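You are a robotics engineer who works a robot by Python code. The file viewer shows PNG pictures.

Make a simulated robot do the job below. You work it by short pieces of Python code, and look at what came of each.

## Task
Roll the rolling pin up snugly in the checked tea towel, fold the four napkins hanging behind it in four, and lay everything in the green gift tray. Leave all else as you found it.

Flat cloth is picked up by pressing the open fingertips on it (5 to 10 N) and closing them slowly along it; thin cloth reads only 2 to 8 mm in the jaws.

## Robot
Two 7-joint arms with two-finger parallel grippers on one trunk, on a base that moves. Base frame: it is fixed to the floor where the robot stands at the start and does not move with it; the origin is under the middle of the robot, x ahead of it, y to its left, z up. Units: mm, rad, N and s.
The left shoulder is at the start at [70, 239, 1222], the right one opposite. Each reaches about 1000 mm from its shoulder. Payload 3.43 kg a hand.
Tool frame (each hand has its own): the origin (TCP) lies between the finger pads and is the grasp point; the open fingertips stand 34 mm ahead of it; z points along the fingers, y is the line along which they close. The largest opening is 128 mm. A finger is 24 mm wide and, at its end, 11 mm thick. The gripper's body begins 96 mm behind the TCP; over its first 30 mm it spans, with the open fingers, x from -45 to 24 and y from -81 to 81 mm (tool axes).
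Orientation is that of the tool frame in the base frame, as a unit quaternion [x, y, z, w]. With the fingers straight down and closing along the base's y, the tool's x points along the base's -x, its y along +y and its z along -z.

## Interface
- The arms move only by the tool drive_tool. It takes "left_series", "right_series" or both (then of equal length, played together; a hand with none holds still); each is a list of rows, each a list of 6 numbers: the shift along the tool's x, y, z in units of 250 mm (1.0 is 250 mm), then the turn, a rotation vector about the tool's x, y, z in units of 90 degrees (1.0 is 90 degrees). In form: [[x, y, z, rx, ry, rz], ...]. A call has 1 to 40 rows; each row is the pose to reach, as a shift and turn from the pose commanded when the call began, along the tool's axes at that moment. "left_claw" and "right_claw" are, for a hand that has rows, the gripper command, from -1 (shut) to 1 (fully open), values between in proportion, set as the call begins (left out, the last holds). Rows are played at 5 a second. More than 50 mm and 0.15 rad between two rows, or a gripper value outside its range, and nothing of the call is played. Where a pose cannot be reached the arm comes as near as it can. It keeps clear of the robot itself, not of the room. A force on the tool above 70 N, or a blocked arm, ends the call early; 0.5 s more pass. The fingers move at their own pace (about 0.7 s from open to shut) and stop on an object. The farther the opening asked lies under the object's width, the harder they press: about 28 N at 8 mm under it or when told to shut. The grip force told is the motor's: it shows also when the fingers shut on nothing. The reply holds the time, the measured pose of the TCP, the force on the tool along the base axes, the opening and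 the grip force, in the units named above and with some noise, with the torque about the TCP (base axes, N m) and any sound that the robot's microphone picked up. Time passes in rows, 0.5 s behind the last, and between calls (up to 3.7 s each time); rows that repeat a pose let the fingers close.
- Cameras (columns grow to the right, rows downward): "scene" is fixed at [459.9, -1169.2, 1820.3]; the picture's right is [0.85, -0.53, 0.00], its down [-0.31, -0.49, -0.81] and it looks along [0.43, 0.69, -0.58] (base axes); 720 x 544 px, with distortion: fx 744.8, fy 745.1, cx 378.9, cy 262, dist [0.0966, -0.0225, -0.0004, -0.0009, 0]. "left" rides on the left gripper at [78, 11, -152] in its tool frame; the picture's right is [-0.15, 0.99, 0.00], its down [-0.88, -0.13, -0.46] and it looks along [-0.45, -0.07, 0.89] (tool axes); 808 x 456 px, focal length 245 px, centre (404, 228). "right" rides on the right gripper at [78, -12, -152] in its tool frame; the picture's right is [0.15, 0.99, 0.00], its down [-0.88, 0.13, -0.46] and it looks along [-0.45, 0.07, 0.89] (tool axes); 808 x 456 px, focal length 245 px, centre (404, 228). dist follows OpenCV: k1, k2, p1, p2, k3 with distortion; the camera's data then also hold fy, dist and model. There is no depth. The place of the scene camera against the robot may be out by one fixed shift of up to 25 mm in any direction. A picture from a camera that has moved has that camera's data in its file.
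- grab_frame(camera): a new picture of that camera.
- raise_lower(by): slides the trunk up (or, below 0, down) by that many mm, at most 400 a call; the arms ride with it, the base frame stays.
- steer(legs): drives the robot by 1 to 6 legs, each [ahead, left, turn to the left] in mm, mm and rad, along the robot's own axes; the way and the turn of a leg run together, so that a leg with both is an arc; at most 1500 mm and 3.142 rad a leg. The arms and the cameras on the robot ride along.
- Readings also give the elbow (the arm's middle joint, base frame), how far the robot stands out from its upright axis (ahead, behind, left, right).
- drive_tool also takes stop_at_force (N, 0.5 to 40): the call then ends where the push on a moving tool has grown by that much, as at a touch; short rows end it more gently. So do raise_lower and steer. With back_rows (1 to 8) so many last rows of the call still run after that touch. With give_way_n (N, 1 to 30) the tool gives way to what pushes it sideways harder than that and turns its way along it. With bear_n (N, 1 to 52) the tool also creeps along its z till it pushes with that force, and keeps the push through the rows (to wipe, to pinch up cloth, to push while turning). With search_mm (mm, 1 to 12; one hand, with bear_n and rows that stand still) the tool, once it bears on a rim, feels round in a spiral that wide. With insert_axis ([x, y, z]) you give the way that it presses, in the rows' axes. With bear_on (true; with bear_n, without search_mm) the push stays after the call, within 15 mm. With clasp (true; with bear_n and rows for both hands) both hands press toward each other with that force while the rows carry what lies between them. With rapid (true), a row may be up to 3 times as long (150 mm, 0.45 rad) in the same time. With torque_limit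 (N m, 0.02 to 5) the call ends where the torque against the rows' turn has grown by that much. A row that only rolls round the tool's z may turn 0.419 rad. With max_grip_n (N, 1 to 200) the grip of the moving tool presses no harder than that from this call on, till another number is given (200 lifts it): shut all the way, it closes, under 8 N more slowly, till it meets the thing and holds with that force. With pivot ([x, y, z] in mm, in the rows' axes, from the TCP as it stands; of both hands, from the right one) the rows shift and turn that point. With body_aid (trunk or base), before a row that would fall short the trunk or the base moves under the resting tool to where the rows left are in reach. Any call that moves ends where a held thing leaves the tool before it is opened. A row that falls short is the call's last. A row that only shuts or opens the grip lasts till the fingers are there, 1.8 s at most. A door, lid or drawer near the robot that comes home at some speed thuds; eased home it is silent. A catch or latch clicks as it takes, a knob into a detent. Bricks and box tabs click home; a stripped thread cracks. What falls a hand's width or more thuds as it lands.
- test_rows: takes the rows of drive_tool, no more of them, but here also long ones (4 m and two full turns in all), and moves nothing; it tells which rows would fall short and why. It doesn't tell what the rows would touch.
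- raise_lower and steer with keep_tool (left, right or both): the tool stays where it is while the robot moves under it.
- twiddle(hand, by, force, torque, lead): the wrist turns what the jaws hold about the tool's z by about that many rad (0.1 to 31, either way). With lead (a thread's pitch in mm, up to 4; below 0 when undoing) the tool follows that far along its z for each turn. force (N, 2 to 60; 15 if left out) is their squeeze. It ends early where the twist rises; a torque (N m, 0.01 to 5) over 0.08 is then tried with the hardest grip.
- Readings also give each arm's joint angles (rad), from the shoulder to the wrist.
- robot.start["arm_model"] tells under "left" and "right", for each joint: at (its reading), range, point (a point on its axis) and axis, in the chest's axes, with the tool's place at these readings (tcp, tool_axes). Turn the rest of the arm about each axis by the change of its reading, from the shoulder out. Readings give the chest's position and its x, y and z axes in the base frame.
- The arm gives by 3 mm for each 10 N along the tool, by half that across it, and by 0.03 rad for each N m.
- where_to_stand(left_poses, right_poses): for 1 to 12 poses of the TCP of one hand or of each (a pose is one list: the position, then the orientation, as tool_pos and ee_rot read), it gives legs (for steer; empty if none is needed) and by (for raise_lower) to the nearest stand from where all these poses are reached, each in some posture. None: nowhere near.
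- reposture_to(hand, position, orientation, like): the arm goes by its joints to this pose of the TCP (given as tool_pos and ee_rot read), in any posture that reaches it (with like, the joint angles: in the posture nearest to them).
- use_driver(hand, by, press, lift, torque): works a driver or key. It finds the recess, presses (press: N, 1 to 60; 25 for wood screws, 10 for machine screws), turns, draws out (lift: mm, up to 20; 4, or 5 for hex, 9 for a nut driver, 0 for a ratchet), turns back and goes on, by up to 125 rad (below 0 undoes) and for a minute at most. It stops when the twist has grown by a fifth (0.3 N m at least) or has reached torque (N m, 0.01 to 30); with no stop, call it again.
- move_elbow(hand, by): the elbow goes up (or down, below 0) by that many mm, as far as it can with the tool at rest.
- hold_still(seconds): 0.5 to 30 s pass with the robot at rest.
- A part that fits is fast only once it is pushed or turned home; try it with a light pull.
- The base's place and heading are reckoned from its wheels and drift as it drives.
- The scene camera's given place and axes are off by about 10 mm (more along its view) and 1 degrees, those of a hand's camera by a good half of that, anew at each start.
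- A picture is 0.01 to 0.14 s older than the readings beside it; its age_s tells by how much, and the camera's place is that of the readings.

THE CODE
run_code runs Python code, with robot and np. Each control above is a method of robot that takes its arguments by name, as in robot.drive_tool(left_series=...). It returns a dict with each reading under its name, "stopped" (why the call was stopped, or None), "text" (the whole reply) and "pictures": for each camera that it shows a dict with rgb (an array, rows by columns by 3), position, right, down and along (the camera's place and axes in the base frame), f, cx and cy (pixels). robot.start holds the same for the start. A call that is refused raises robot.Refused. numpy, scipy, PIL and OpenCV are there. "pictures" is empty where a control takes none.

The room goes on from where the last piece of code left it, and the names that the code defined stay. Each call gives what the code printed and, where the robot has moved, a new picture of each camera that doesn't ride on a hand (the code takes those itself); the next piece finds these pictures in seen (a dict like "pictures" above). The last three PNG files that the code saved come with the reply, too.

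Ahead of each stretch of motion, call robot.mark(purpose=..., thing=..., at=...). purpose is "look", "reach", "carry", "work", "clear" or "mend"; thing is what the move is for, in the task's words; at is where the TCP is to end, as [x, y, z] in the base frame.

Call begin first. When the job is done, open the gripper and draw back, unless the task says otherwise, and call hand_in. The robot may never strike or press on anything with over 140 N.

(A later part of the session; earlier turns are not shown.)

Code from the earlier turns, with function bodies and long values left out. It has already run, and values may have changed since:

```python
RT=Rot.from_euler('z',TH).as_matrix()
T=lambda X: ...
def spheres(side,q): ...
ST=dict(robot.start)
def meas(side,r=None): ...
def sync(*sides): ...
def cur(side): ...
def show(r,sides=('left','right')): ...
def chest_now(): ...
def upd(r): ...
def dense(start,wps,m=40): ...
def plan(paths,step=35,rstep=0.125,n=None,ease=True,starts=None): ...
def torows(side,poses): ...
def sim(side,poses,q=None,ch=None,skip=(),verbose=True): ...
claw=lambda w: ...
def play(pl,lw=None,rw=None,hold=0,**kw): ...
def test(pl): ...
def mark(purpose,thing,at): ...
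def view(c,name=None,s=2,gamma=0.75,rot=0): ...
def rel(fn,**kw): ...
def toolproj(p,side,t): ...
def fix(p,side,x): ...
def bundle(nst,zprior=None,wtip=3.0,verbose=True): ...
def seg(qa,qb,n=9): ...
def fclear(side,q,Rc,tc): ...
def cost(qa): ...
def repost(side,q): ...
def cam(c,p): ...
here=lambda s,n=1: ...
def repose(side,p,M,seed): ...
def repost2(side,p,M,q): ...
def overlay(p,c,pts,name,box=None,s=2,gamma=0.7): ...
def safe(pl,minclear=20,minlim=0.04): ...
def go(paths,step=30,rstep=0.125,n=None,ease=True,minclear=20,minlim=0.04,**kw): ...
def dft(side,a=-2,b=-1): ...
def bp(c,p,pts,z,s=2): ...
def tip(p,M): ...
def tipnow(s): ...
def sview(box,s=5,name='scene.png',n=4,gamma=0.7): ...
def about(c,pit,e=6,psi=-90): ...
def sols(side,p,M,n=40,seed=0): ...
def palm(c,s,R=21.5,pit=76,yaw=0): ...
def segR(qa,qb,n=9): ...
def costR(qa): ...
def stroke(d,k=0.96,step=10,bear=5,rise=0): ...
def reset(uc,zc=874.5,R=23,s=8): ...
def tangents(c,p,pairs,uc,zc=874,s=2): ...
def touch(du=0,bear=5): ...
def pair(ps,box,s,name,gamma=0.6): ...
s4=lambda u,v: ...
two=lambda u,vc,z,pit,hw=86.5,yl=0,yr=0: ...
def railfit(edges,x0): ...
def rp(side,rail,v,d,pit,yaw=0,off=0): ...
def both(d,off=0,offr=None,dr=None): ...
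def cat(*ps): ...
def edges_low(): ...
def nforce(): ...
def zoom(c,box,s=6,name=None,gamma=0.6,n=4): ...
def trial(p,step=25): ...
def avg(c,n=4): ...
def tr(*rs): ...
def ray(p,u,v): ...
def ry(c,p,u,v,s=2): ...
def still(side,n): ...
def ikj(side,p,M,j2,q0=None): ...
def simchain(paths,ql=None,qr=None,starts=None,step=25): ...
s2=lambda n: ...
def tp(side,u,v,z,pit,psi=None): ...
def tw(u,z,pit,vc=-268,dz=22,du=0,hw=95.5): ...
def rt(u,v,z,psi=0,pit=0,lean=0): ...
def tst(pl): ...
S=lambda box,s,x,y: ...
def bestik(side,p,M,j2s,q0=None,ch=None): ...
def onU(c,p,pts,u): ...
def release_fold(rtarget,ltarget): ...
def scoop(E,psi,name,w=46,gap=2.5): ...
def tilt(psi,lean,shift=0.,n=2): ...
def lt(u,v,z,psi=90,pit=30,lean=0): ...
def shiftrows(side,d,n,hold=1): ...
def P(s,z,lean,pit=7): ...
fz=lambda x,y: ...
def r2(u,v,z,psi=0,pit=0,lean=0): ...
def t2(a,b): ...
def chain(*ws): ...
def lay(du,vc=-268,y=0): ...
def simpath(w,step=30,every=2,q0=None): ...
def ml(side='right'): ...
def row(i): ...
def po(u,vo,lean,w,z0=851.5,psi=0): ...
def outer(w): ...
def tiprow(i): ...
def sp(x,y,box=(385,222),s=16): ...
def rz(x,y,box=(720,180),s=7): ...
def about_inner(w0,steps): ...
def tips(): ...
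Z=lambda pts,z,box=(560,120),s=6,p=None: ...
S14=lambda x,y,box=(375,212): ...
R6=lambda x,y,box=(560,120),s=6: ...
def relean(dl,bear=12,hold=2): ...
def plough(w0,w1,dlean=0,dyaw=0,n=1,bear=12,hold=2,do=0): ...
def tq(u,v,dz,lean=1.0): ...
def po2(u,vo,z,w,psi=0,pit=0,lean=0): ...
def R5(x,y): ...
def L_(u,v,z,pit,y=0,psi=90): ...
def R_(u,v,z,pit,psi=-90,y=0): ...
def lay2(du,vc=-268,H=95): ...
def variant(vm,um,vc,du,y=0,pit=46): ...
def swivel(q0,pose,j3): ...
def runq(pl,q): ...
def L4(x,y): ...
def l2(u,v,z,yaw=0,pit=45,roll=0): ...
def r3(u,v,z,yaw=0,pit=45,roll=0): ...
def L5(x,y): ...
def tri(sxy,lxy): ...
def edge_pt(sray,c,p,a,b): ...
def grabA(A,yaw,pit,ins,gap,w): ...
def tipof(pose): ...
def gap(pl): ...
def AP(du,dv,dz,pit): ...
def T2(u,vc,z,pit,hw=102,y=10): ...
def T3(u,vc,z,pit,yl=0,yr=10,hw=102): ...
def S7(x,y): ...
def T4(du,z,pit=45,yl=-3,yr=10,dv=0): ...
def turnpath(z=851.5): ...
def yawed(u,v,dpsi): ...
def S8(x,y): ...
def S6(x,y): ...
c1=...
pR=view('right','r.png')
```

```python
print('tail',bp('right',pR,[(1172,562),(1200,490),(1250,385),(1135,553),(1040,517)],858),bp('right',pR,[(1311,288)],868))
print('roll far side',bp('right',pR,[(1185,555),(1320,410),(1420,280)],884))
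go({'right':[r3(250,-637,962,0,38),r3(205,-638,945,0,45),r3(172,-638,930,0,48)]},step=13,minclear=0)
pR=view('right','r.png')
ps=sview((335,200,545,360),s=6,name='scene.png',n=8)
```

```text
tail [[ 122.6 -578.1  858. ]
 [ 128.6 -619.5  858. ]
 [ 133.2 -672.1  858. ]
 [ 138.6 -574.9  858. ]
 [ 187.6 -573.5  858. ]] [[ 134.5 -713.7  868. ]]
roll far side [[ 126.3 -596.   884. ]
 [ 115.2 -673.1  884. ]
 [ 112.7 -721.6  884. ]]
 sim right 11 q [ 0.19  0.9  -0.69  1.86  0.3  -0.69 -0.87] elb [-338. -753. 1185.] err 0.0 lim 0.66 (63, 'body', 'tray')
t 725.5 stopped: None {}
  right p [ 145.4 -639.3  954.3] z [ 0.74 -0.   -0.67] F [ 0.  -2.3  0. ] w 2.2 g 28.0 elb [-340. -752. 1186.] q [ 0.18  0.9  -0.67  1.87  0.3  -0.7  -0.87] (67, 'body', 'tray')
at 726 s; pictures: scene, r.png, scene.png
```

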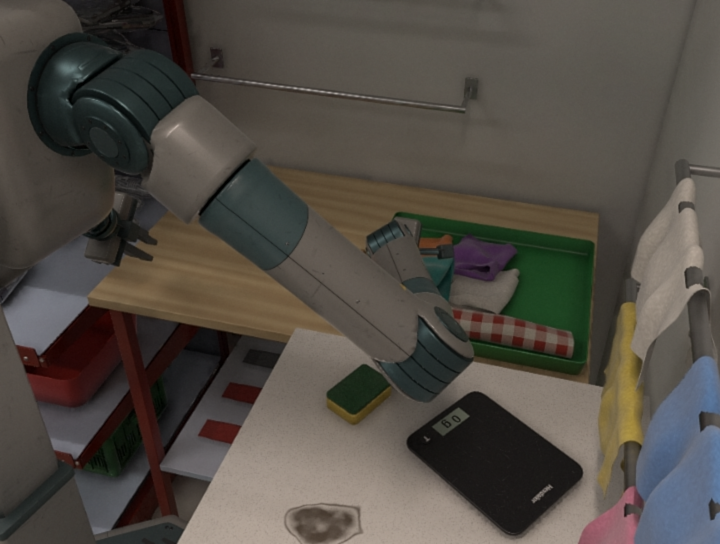

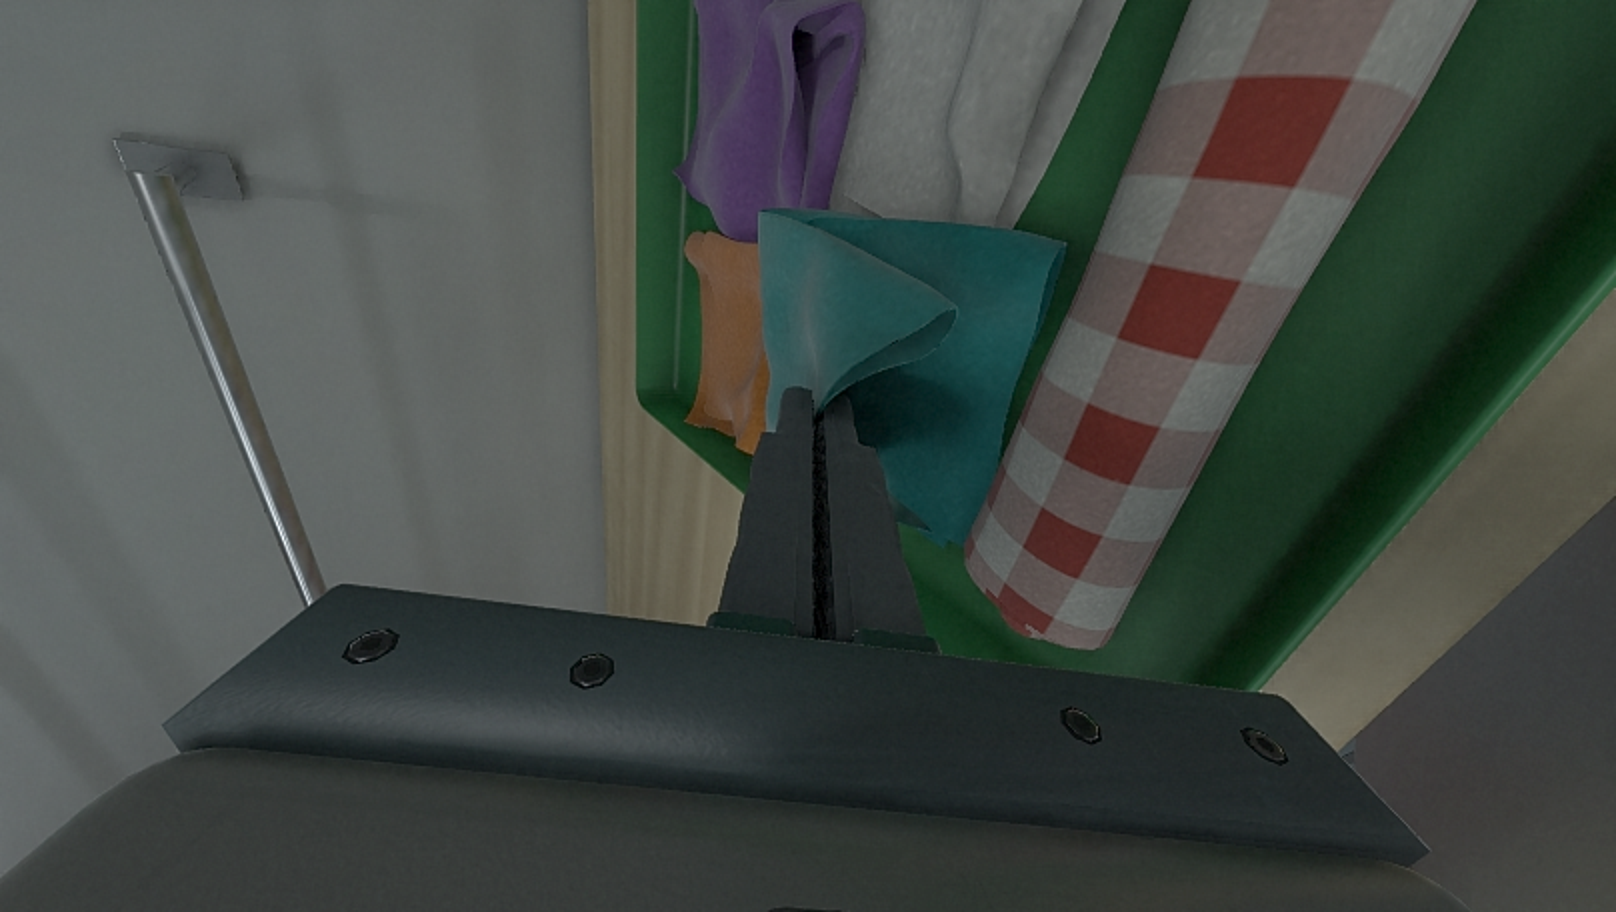

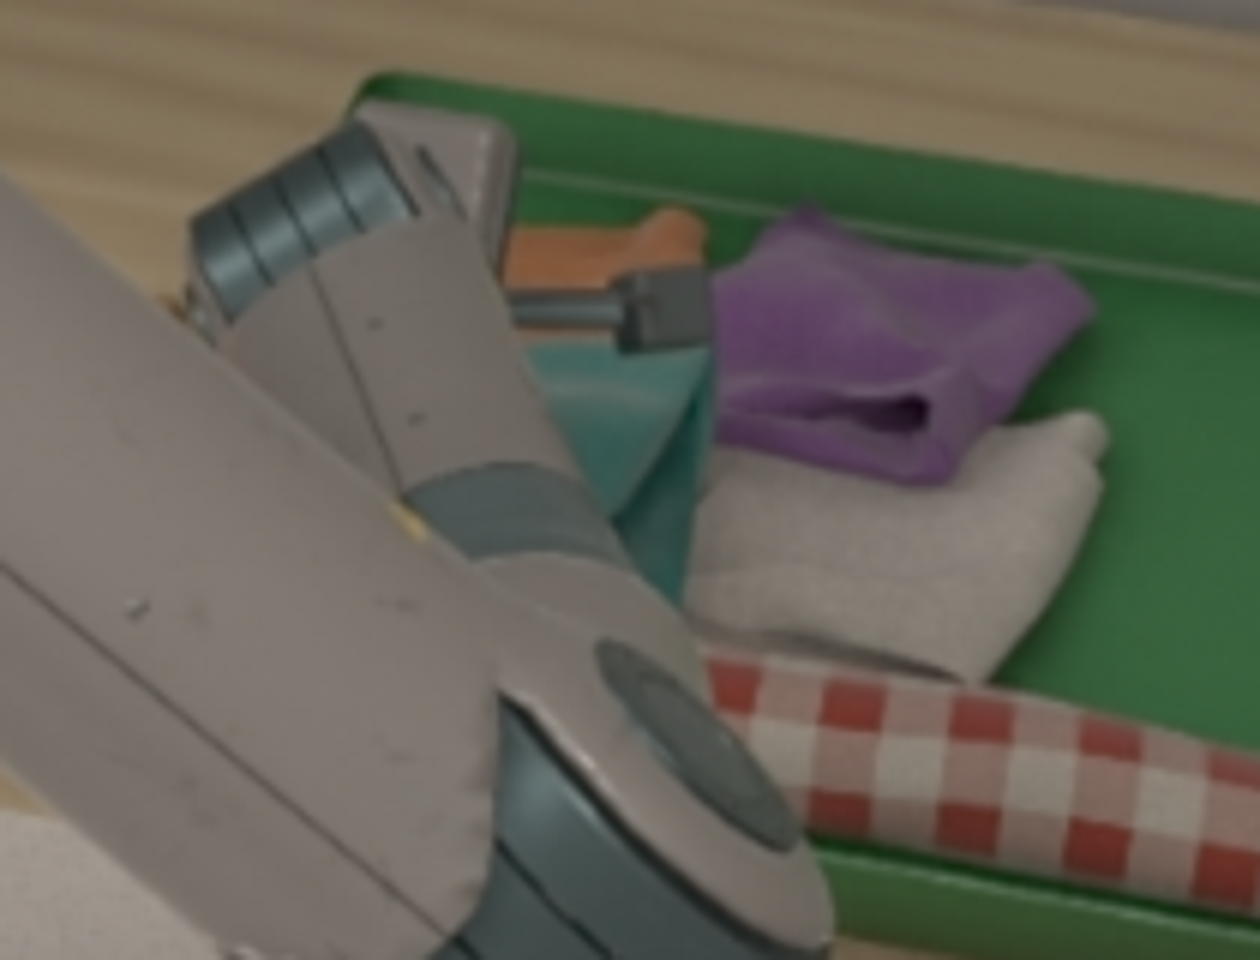

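```python
pp,M=T(meas('right')[0]),RT.T@meas('right')[1];t=pp+34*M[:,2];g=t-16*M[:,2]+12*M[:,0]
o,d=ry('right',pR,956,312)
for z in (920,910,900,890,880,870):
    x=o+d*(z-o[2])/d[2];print(z,x.round(0),round(np.linalg.norm(x-g)))
def S6(x,y): return sp(x,y,(335,200),6)
print('edge pt',edge_pt(ry('scene',ps,*S6(618,515),s=1),'right',pR,(860,250),(950,303)))
print('fold',tr(ry('scene',ps,*S6(715,350),s=1),ry('right',pR,760,211)))
print('tail R',bp('right',pR,[(1066,242)],868),'tip',t.round(1))
pz=zoom('right',(720,180,1100,580),s=6,name='rz.png',gamma=0.6)
```

```text
920 [ 130. -690.  920.] 54
910 [ 136. -689.  910.] 55
900 [ 141. -687.  900.] 58
890 [ 147. -686.  890.] 64
880 [ 153. -684.  880.] 71
870 [ 159. -683.  870.] 79
edge pt [ 166.7 -691.5  890.1]
fold (array([ 277.1, -705.1,  886.1]), [1.4, 1.4])
tail R [[ 126.3 -715.   868. ]] tip [ 170.6 -639.5  931.5]
at 726 s; pictures: rz.png
```

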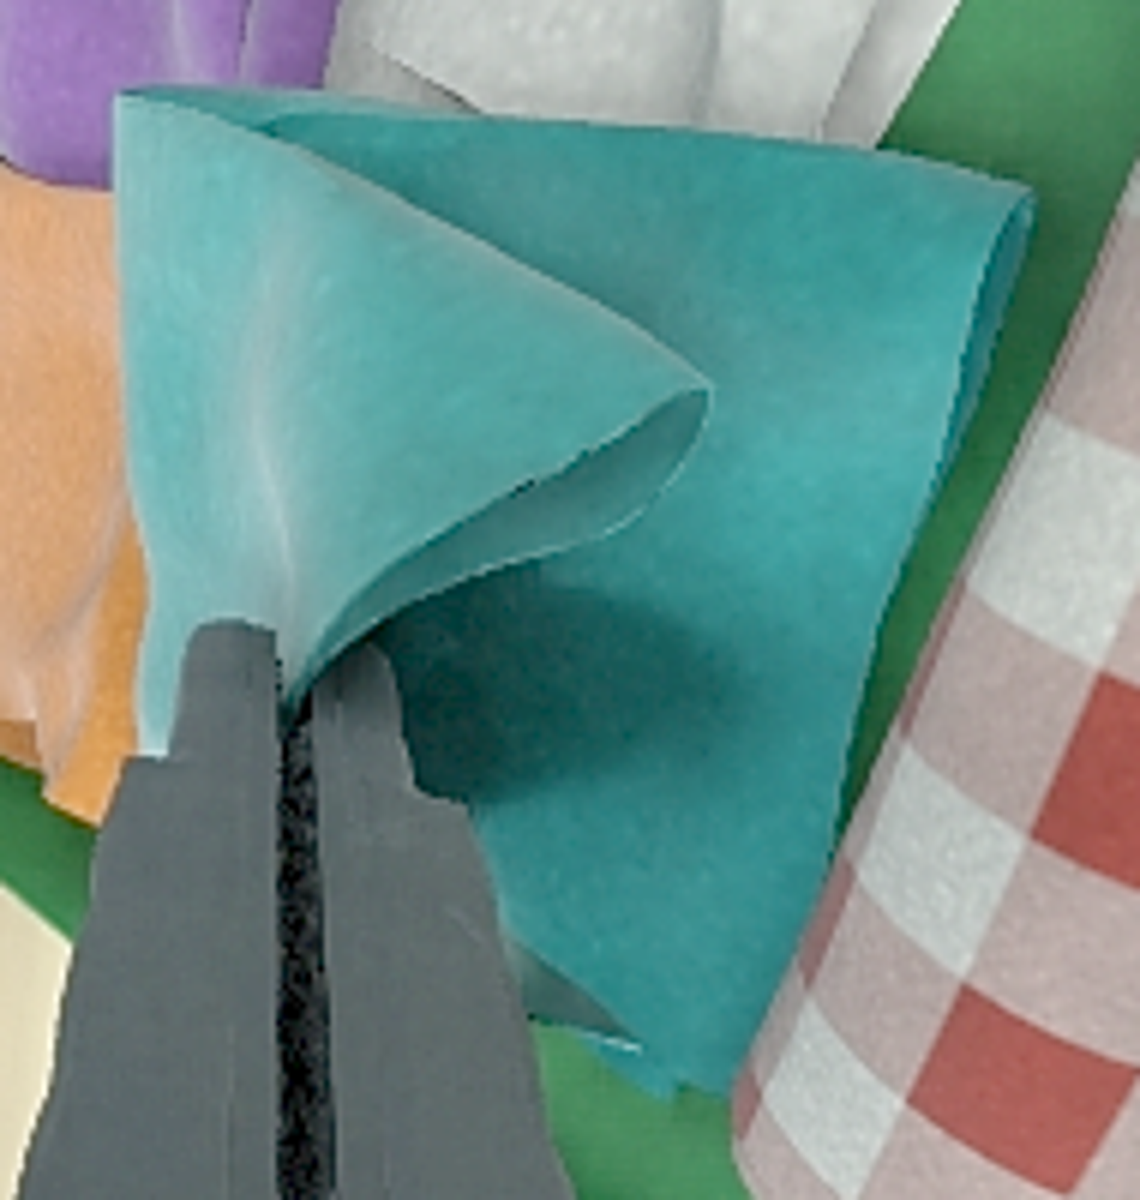

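```python
sync('right')
go({'right':[r3(136,-640,922,0,46),r3(144,-640,903,0,40),r3(148,-640,887,0,29)]},step=8,rstep=0.08,minclear=0)
row(-1)
pR=view('right','r.png')
pz=zoom('right',(680,160,1140,600),s=5,name='rz.png',gamma=0.6)
ps=sview((335,200,545,360),s=6,name='scene.png',n=8)
```

```text
sim right 11 q [ 0.38  0.89 -0.83  1.77  0.62 -0.96 -1.03] elb [-291. -758. 1198.] err 0.0 lim 0.61 (55, 'body', 'counter')
t 729.3 stopped: None {}
  right p [ 131.5 -640.1  916.3] z [ 0.49 -0.   -0.87] F [ 0.1 -1.6  1. ] w 2.2 g 28.0 elb [-291. -759. 1198.] q [ 0.37  0.89 -0.83  1.79  0.61 -0.96 -1.02] (67, 'body', 'tray')
-1 0 [ 131.5 -640.1  916.3] lean -0.03 pit 27.85 psi -90.0 F [ 0.1 -1.6  1. ] T [0.246 0.046 0.15 ] w 2.2 g 28.0
at 729 s; pictures: scene, r.png, rz.png, scene.png
```

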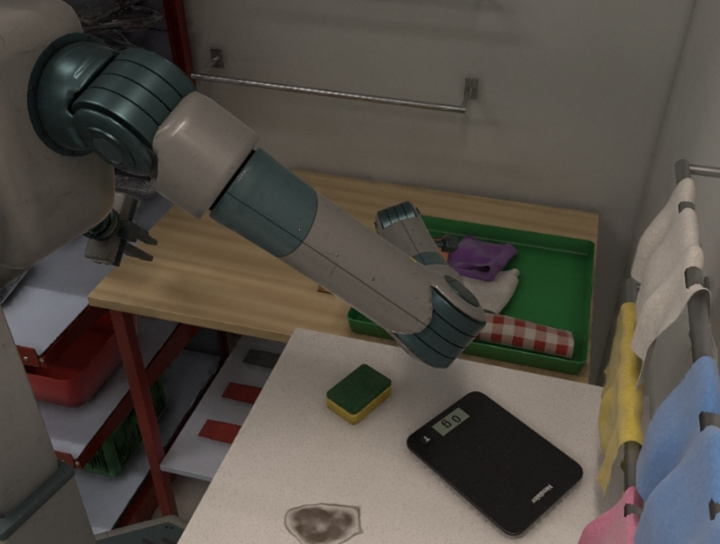

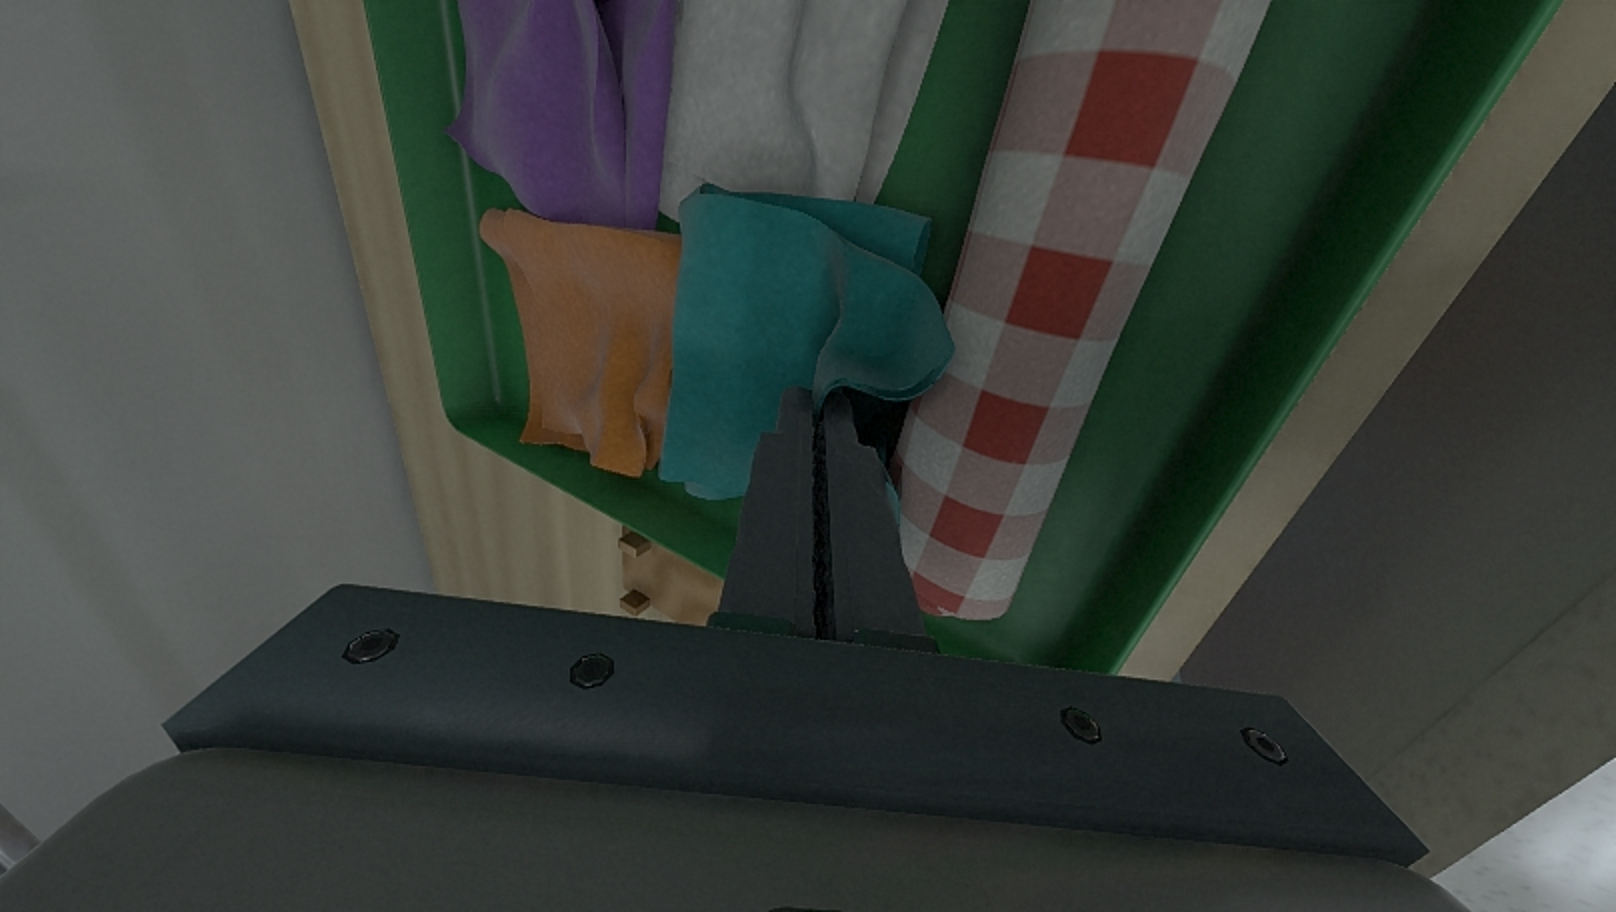

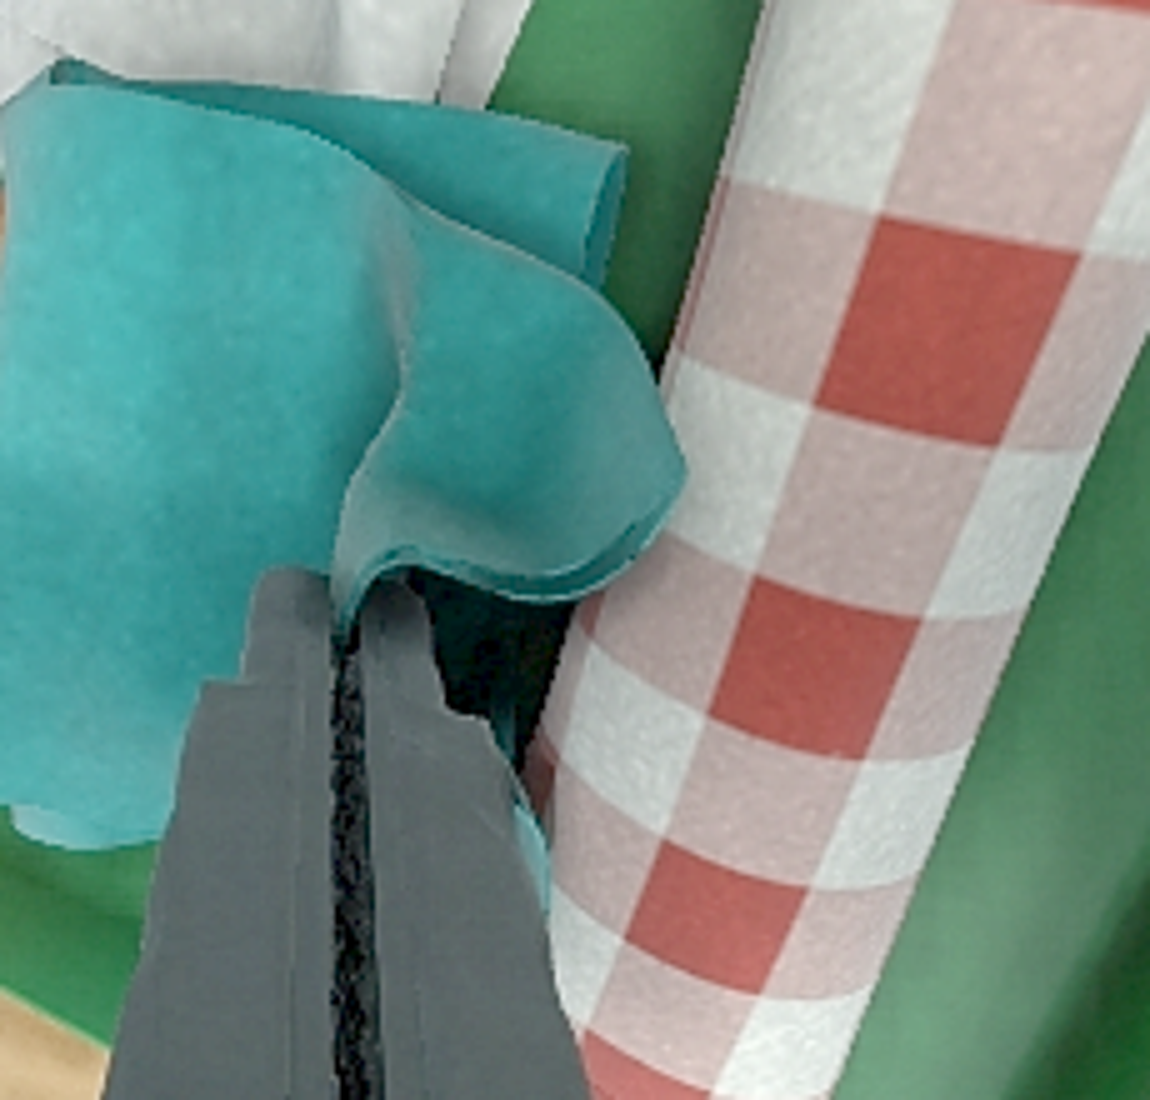

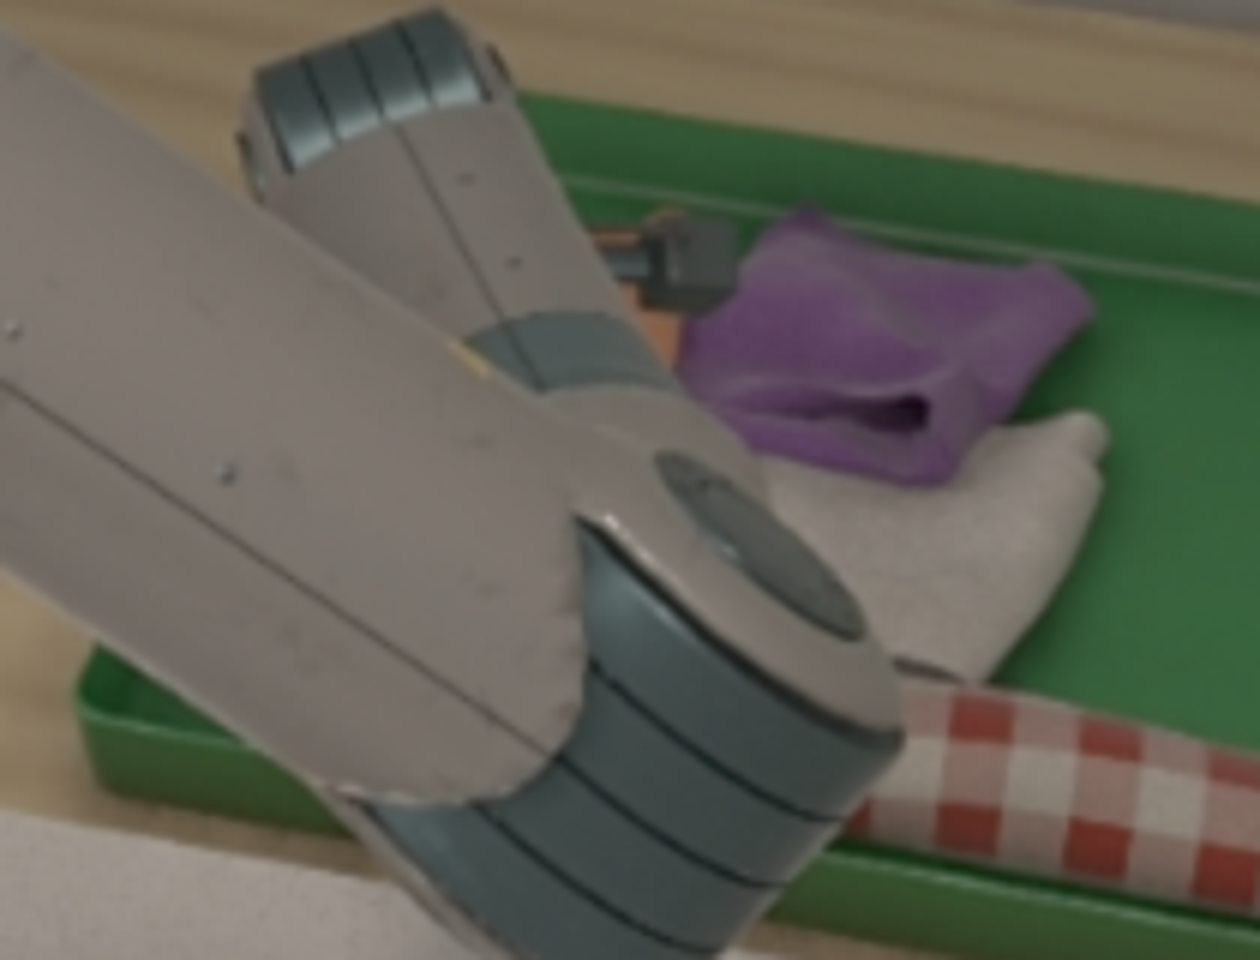

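```python
import inspect
p=sview((335,200,600,360),5)
view('right'); view('left')
print(tipof(cur('right')), ST['right_opening'] if 'right_opening' in ST else list(ST.keys()))
```

```text
[ 148. -640.  887.] ['stopped', 'text', 'clock', 'left_tool_pos', 'left_ee_rot', 'left_contact_force', 'left_ft_torque', 'left_width', 'left_grasp_force', 'left_joint angles', 'left_elbow', 'right_tool_pos', 'right_ee_rot', 'right_contact_force', 'right_ft_torque', 'right_width', 'right_grasp_force', 'right_joint angles', 'right_elbow', 'trunk travel left (down, up)', 'robot x, y, heading', 'stands out', 'chest position', 'chest axes', 'pictures', 'arm_model', "right joints allow a turn about the tool's z of", 'left_mean force', 'right_mean force', "left joints allow a turn about the tool's z of", 'stopped in row 8 (right hand)', 'the left forearm leant on something, up to 30 N', 'stops so far', 'stopped in row 1 (left hand)', 'stopped in row 3 (right hand)', 'stopped in row 6 (right hand)', 'stopped in row 2 (right hand)', 'the left forearm leant on something, up to 45 N', 'stopped (left hand)', 'the left forearm leant on something, up to 9 N']
at 729 s; pictures: scene.png, right.png, left.png
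```

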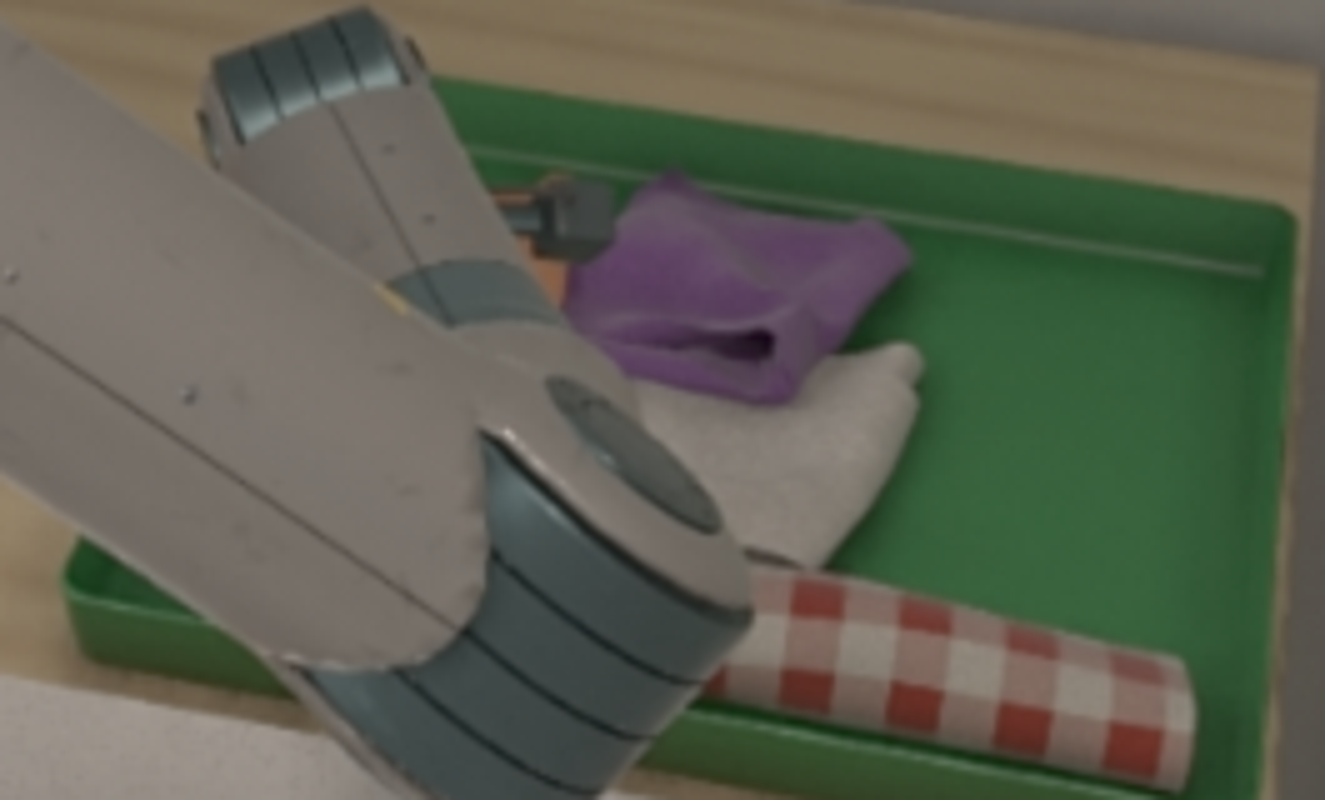

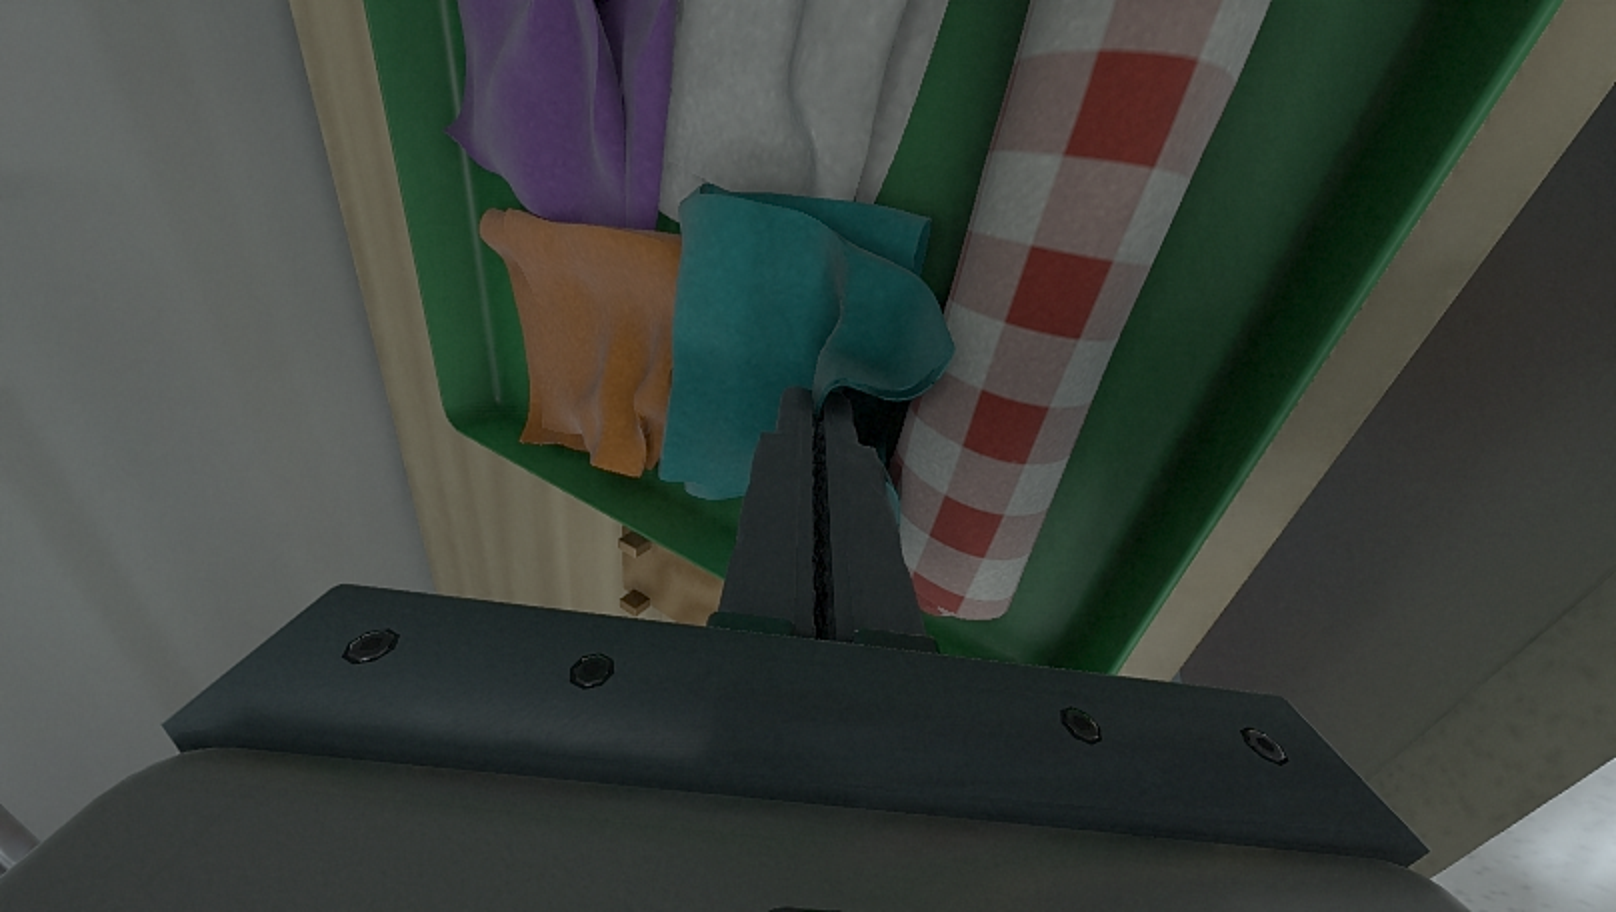

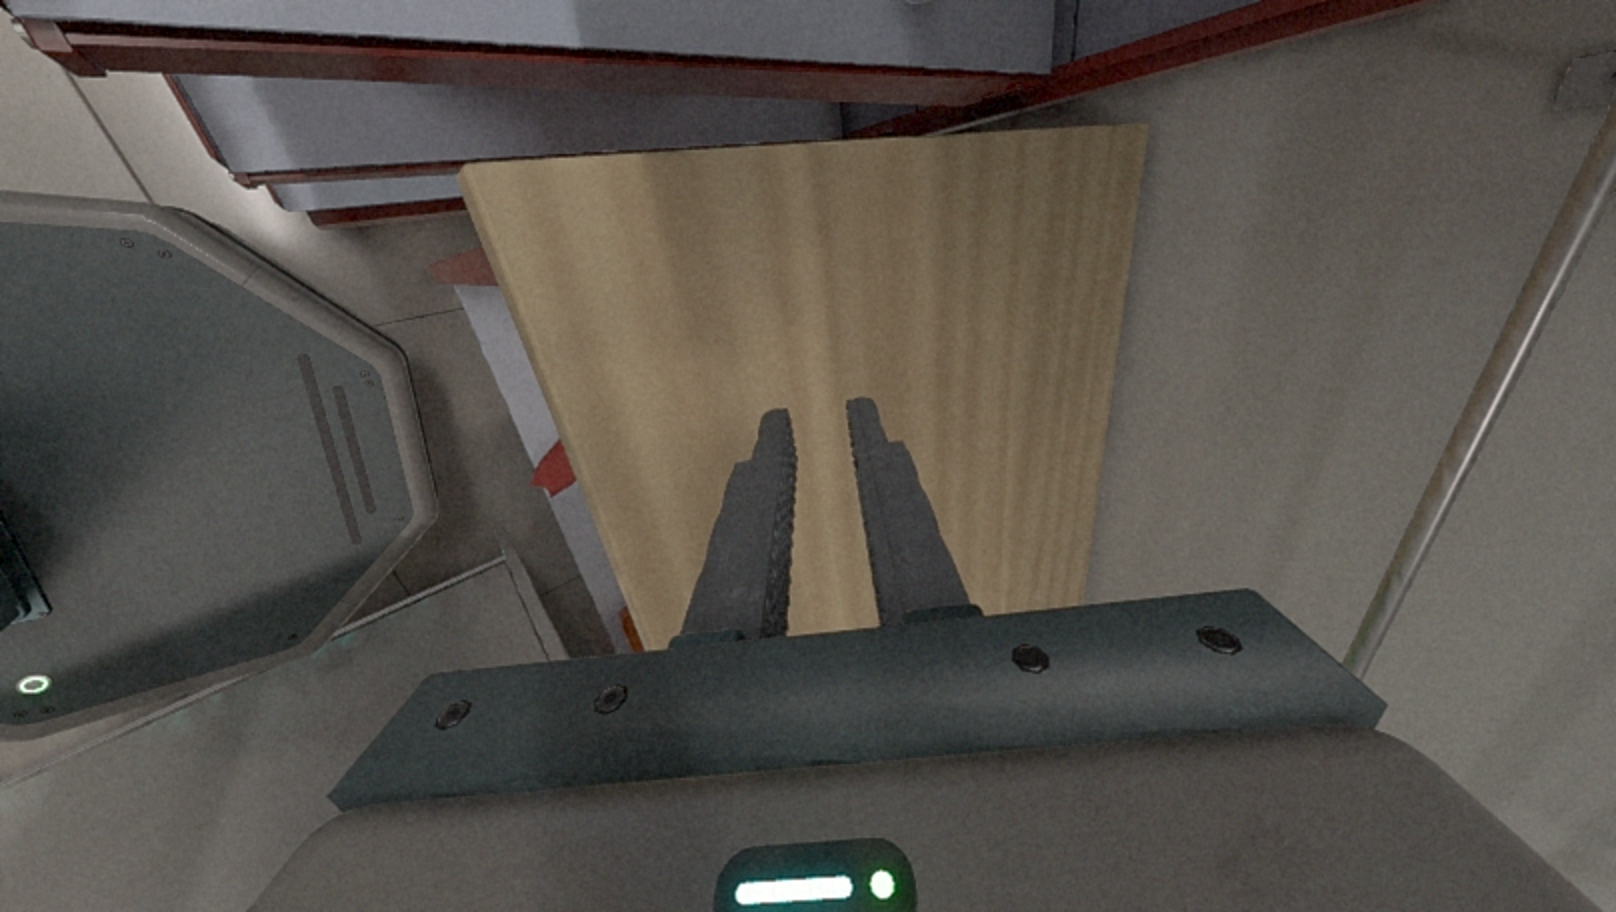

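```python
p=zoom('right',(620,150,1040,560),7,'right_z.png',0.55,6)
M=cur('right')[1]; print(M.round(2))
for z in (860,870,880,890,900):
    print(z, bp('right',p,[(955,350),(830,245),(700,190),(925,218),(660,480),(900,400),(820,395)],z))
```

```text
[[ 0.   -0.87  0.48]
 [-1.   -0.    0.  ]
 [ 0.   -0.48 -0.87]]
860 [[ 108.3 -674.1  860. ]
 [ 166.7 -700.6  860. ]
 [ 233.4 -711.6  860. ]
 [ 131.4 -715.5  860. ]
 [ 253.5 -555.9  860. ]
 [ 123.9 -649.   860. ]
 [ 159.8 -639.8  860. ]]
870 [[ 106.3 -676.2  870. ]
 [ 161.7 -701.3  870. ]
 [ 224.8 -711.7  870. ]
 [ 128.3 -715.4  870. ]
 [ 243.8 -564.3  870. ]
 [ 121.1 -652.5  870. ]
 [ 155.1 -643.7  870. ]]
880 [[ 104.4 -678.3  880. ]
 [ 156.6 -702.   880. ]
 [ 216.2 -711.8  880. ]
 [ 125.1 -715.3  880. ]
 [ 234.1 -572.7  880. ]
 [ 118.4 -655.9  880. ]
 [ 150.4 -647.7  880. ]]
890 [[ 102.5 -680.4  890. ]
 [ 151.6 -702.7  890. ]
 [ 207.6 -711.9  890. ]
 [ 121.9 -715.2  890. ]
 [ 224.5 -581.2  890. ]
 [ 115.6 -659.4  890. ]
 [ 145.7 -651.6  890. ]]
900 [[ 100.6 -682.6  900. ]
 [ 146.5 -703.4  900. ]
 [ 199.  -712.1  900. ]
 [ 118.8 -715.1  900. ]
 [ 214.8 -589.6  900. ]
 [ 112.9 -662.8  900. ]
 [ 141.1 -655.6  900. ]]
at 729 s; pictures: right_z.png
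```

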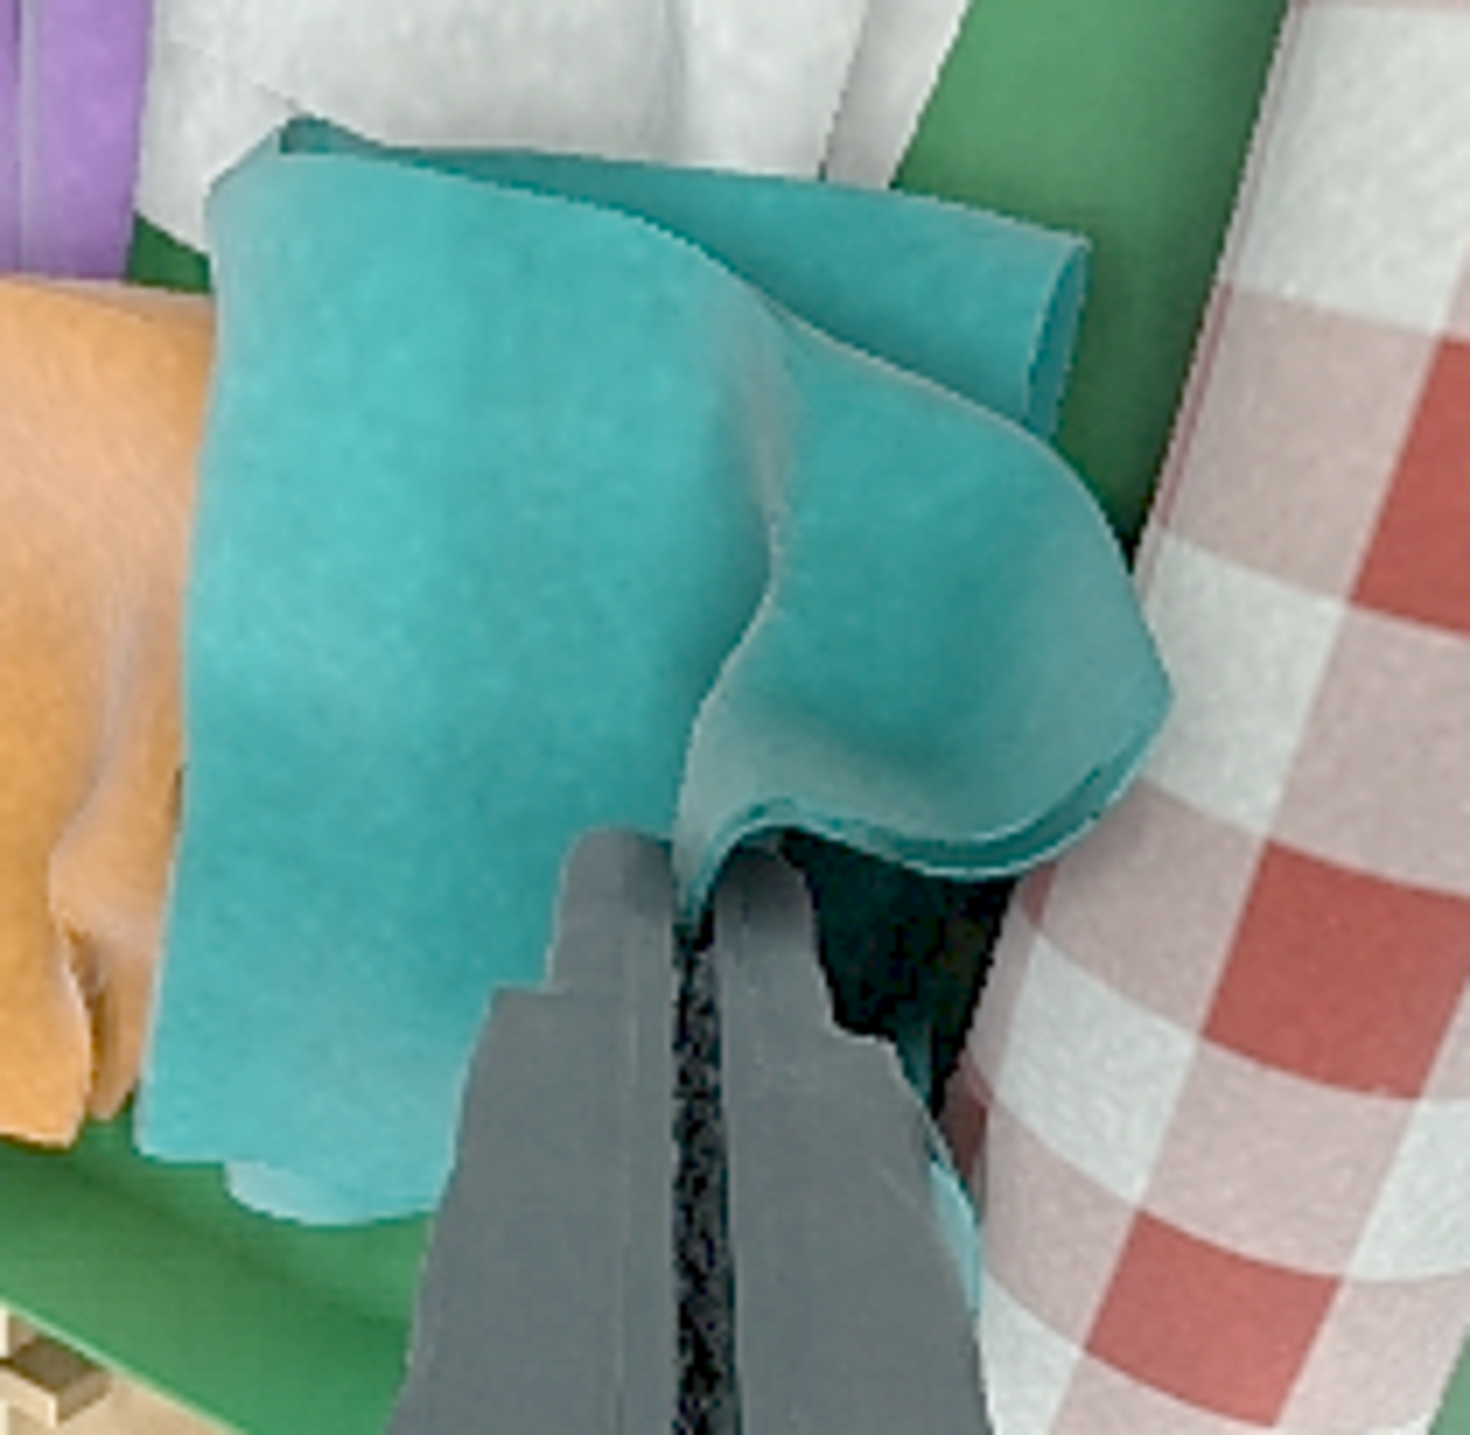

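```python
mark('clear','teal napkin',(110,-640,960))
r=go({'right':[r3(146,-640,890,0,29)]},n=2,minclear=0,rw=15,max_grip_n=200,hold=1)
r=go({'right':[r3(130,-640,919,0,29),r3(125,-640,965,0,24)]},step=22,minclear=0)
p=zoom('right',(560,150,1100,620),6,'right_z.png',0.55,6)
sview((335,200,600,360),5)
```

```text
sim right 2 q [ 0.37  0.89 -0.83  1.78  0.62 -0.97 -1.02] elb [-293. -760. 1199.] err 0.0 lim 0.73 (66, 'body', 'tray')
t 730.0 stopped: None {}
  right p [ 129.4 -640.3  918.7] z [ 0.48  0.   -0.88] F [ 0.1 -1.4  0.8] w 15.2 g 0.0 elb [-294. -761. 1200.] q [ 0.36  0.9  -0.83  1.8   0.61 -0.96 -1.01] (69, 'body', 'tray')
 sim right 5 q [ 0.46  0.98 -0.81  1.96  0.77 -1.19 -1.  ] elb [-289. -786. 1238.] err 0.0 lim 0.56 (52, 'up', 'rwall')
t 731.9 stopped: None {}
  right p [ 111.1 -640.4  995.6] z [ 0.41  0.   -0.91] F [ 0.2 -1.9 -0.1] w 15.2 g 0.0 elb [-290. -788. 1240.] q [ 0.46  0.99 -0.81  1.97  0.77 -1.18 -0.99] (50, 'up', 'rwall')
at 732 s; pictures: scene, right_z.png, scene.png
```

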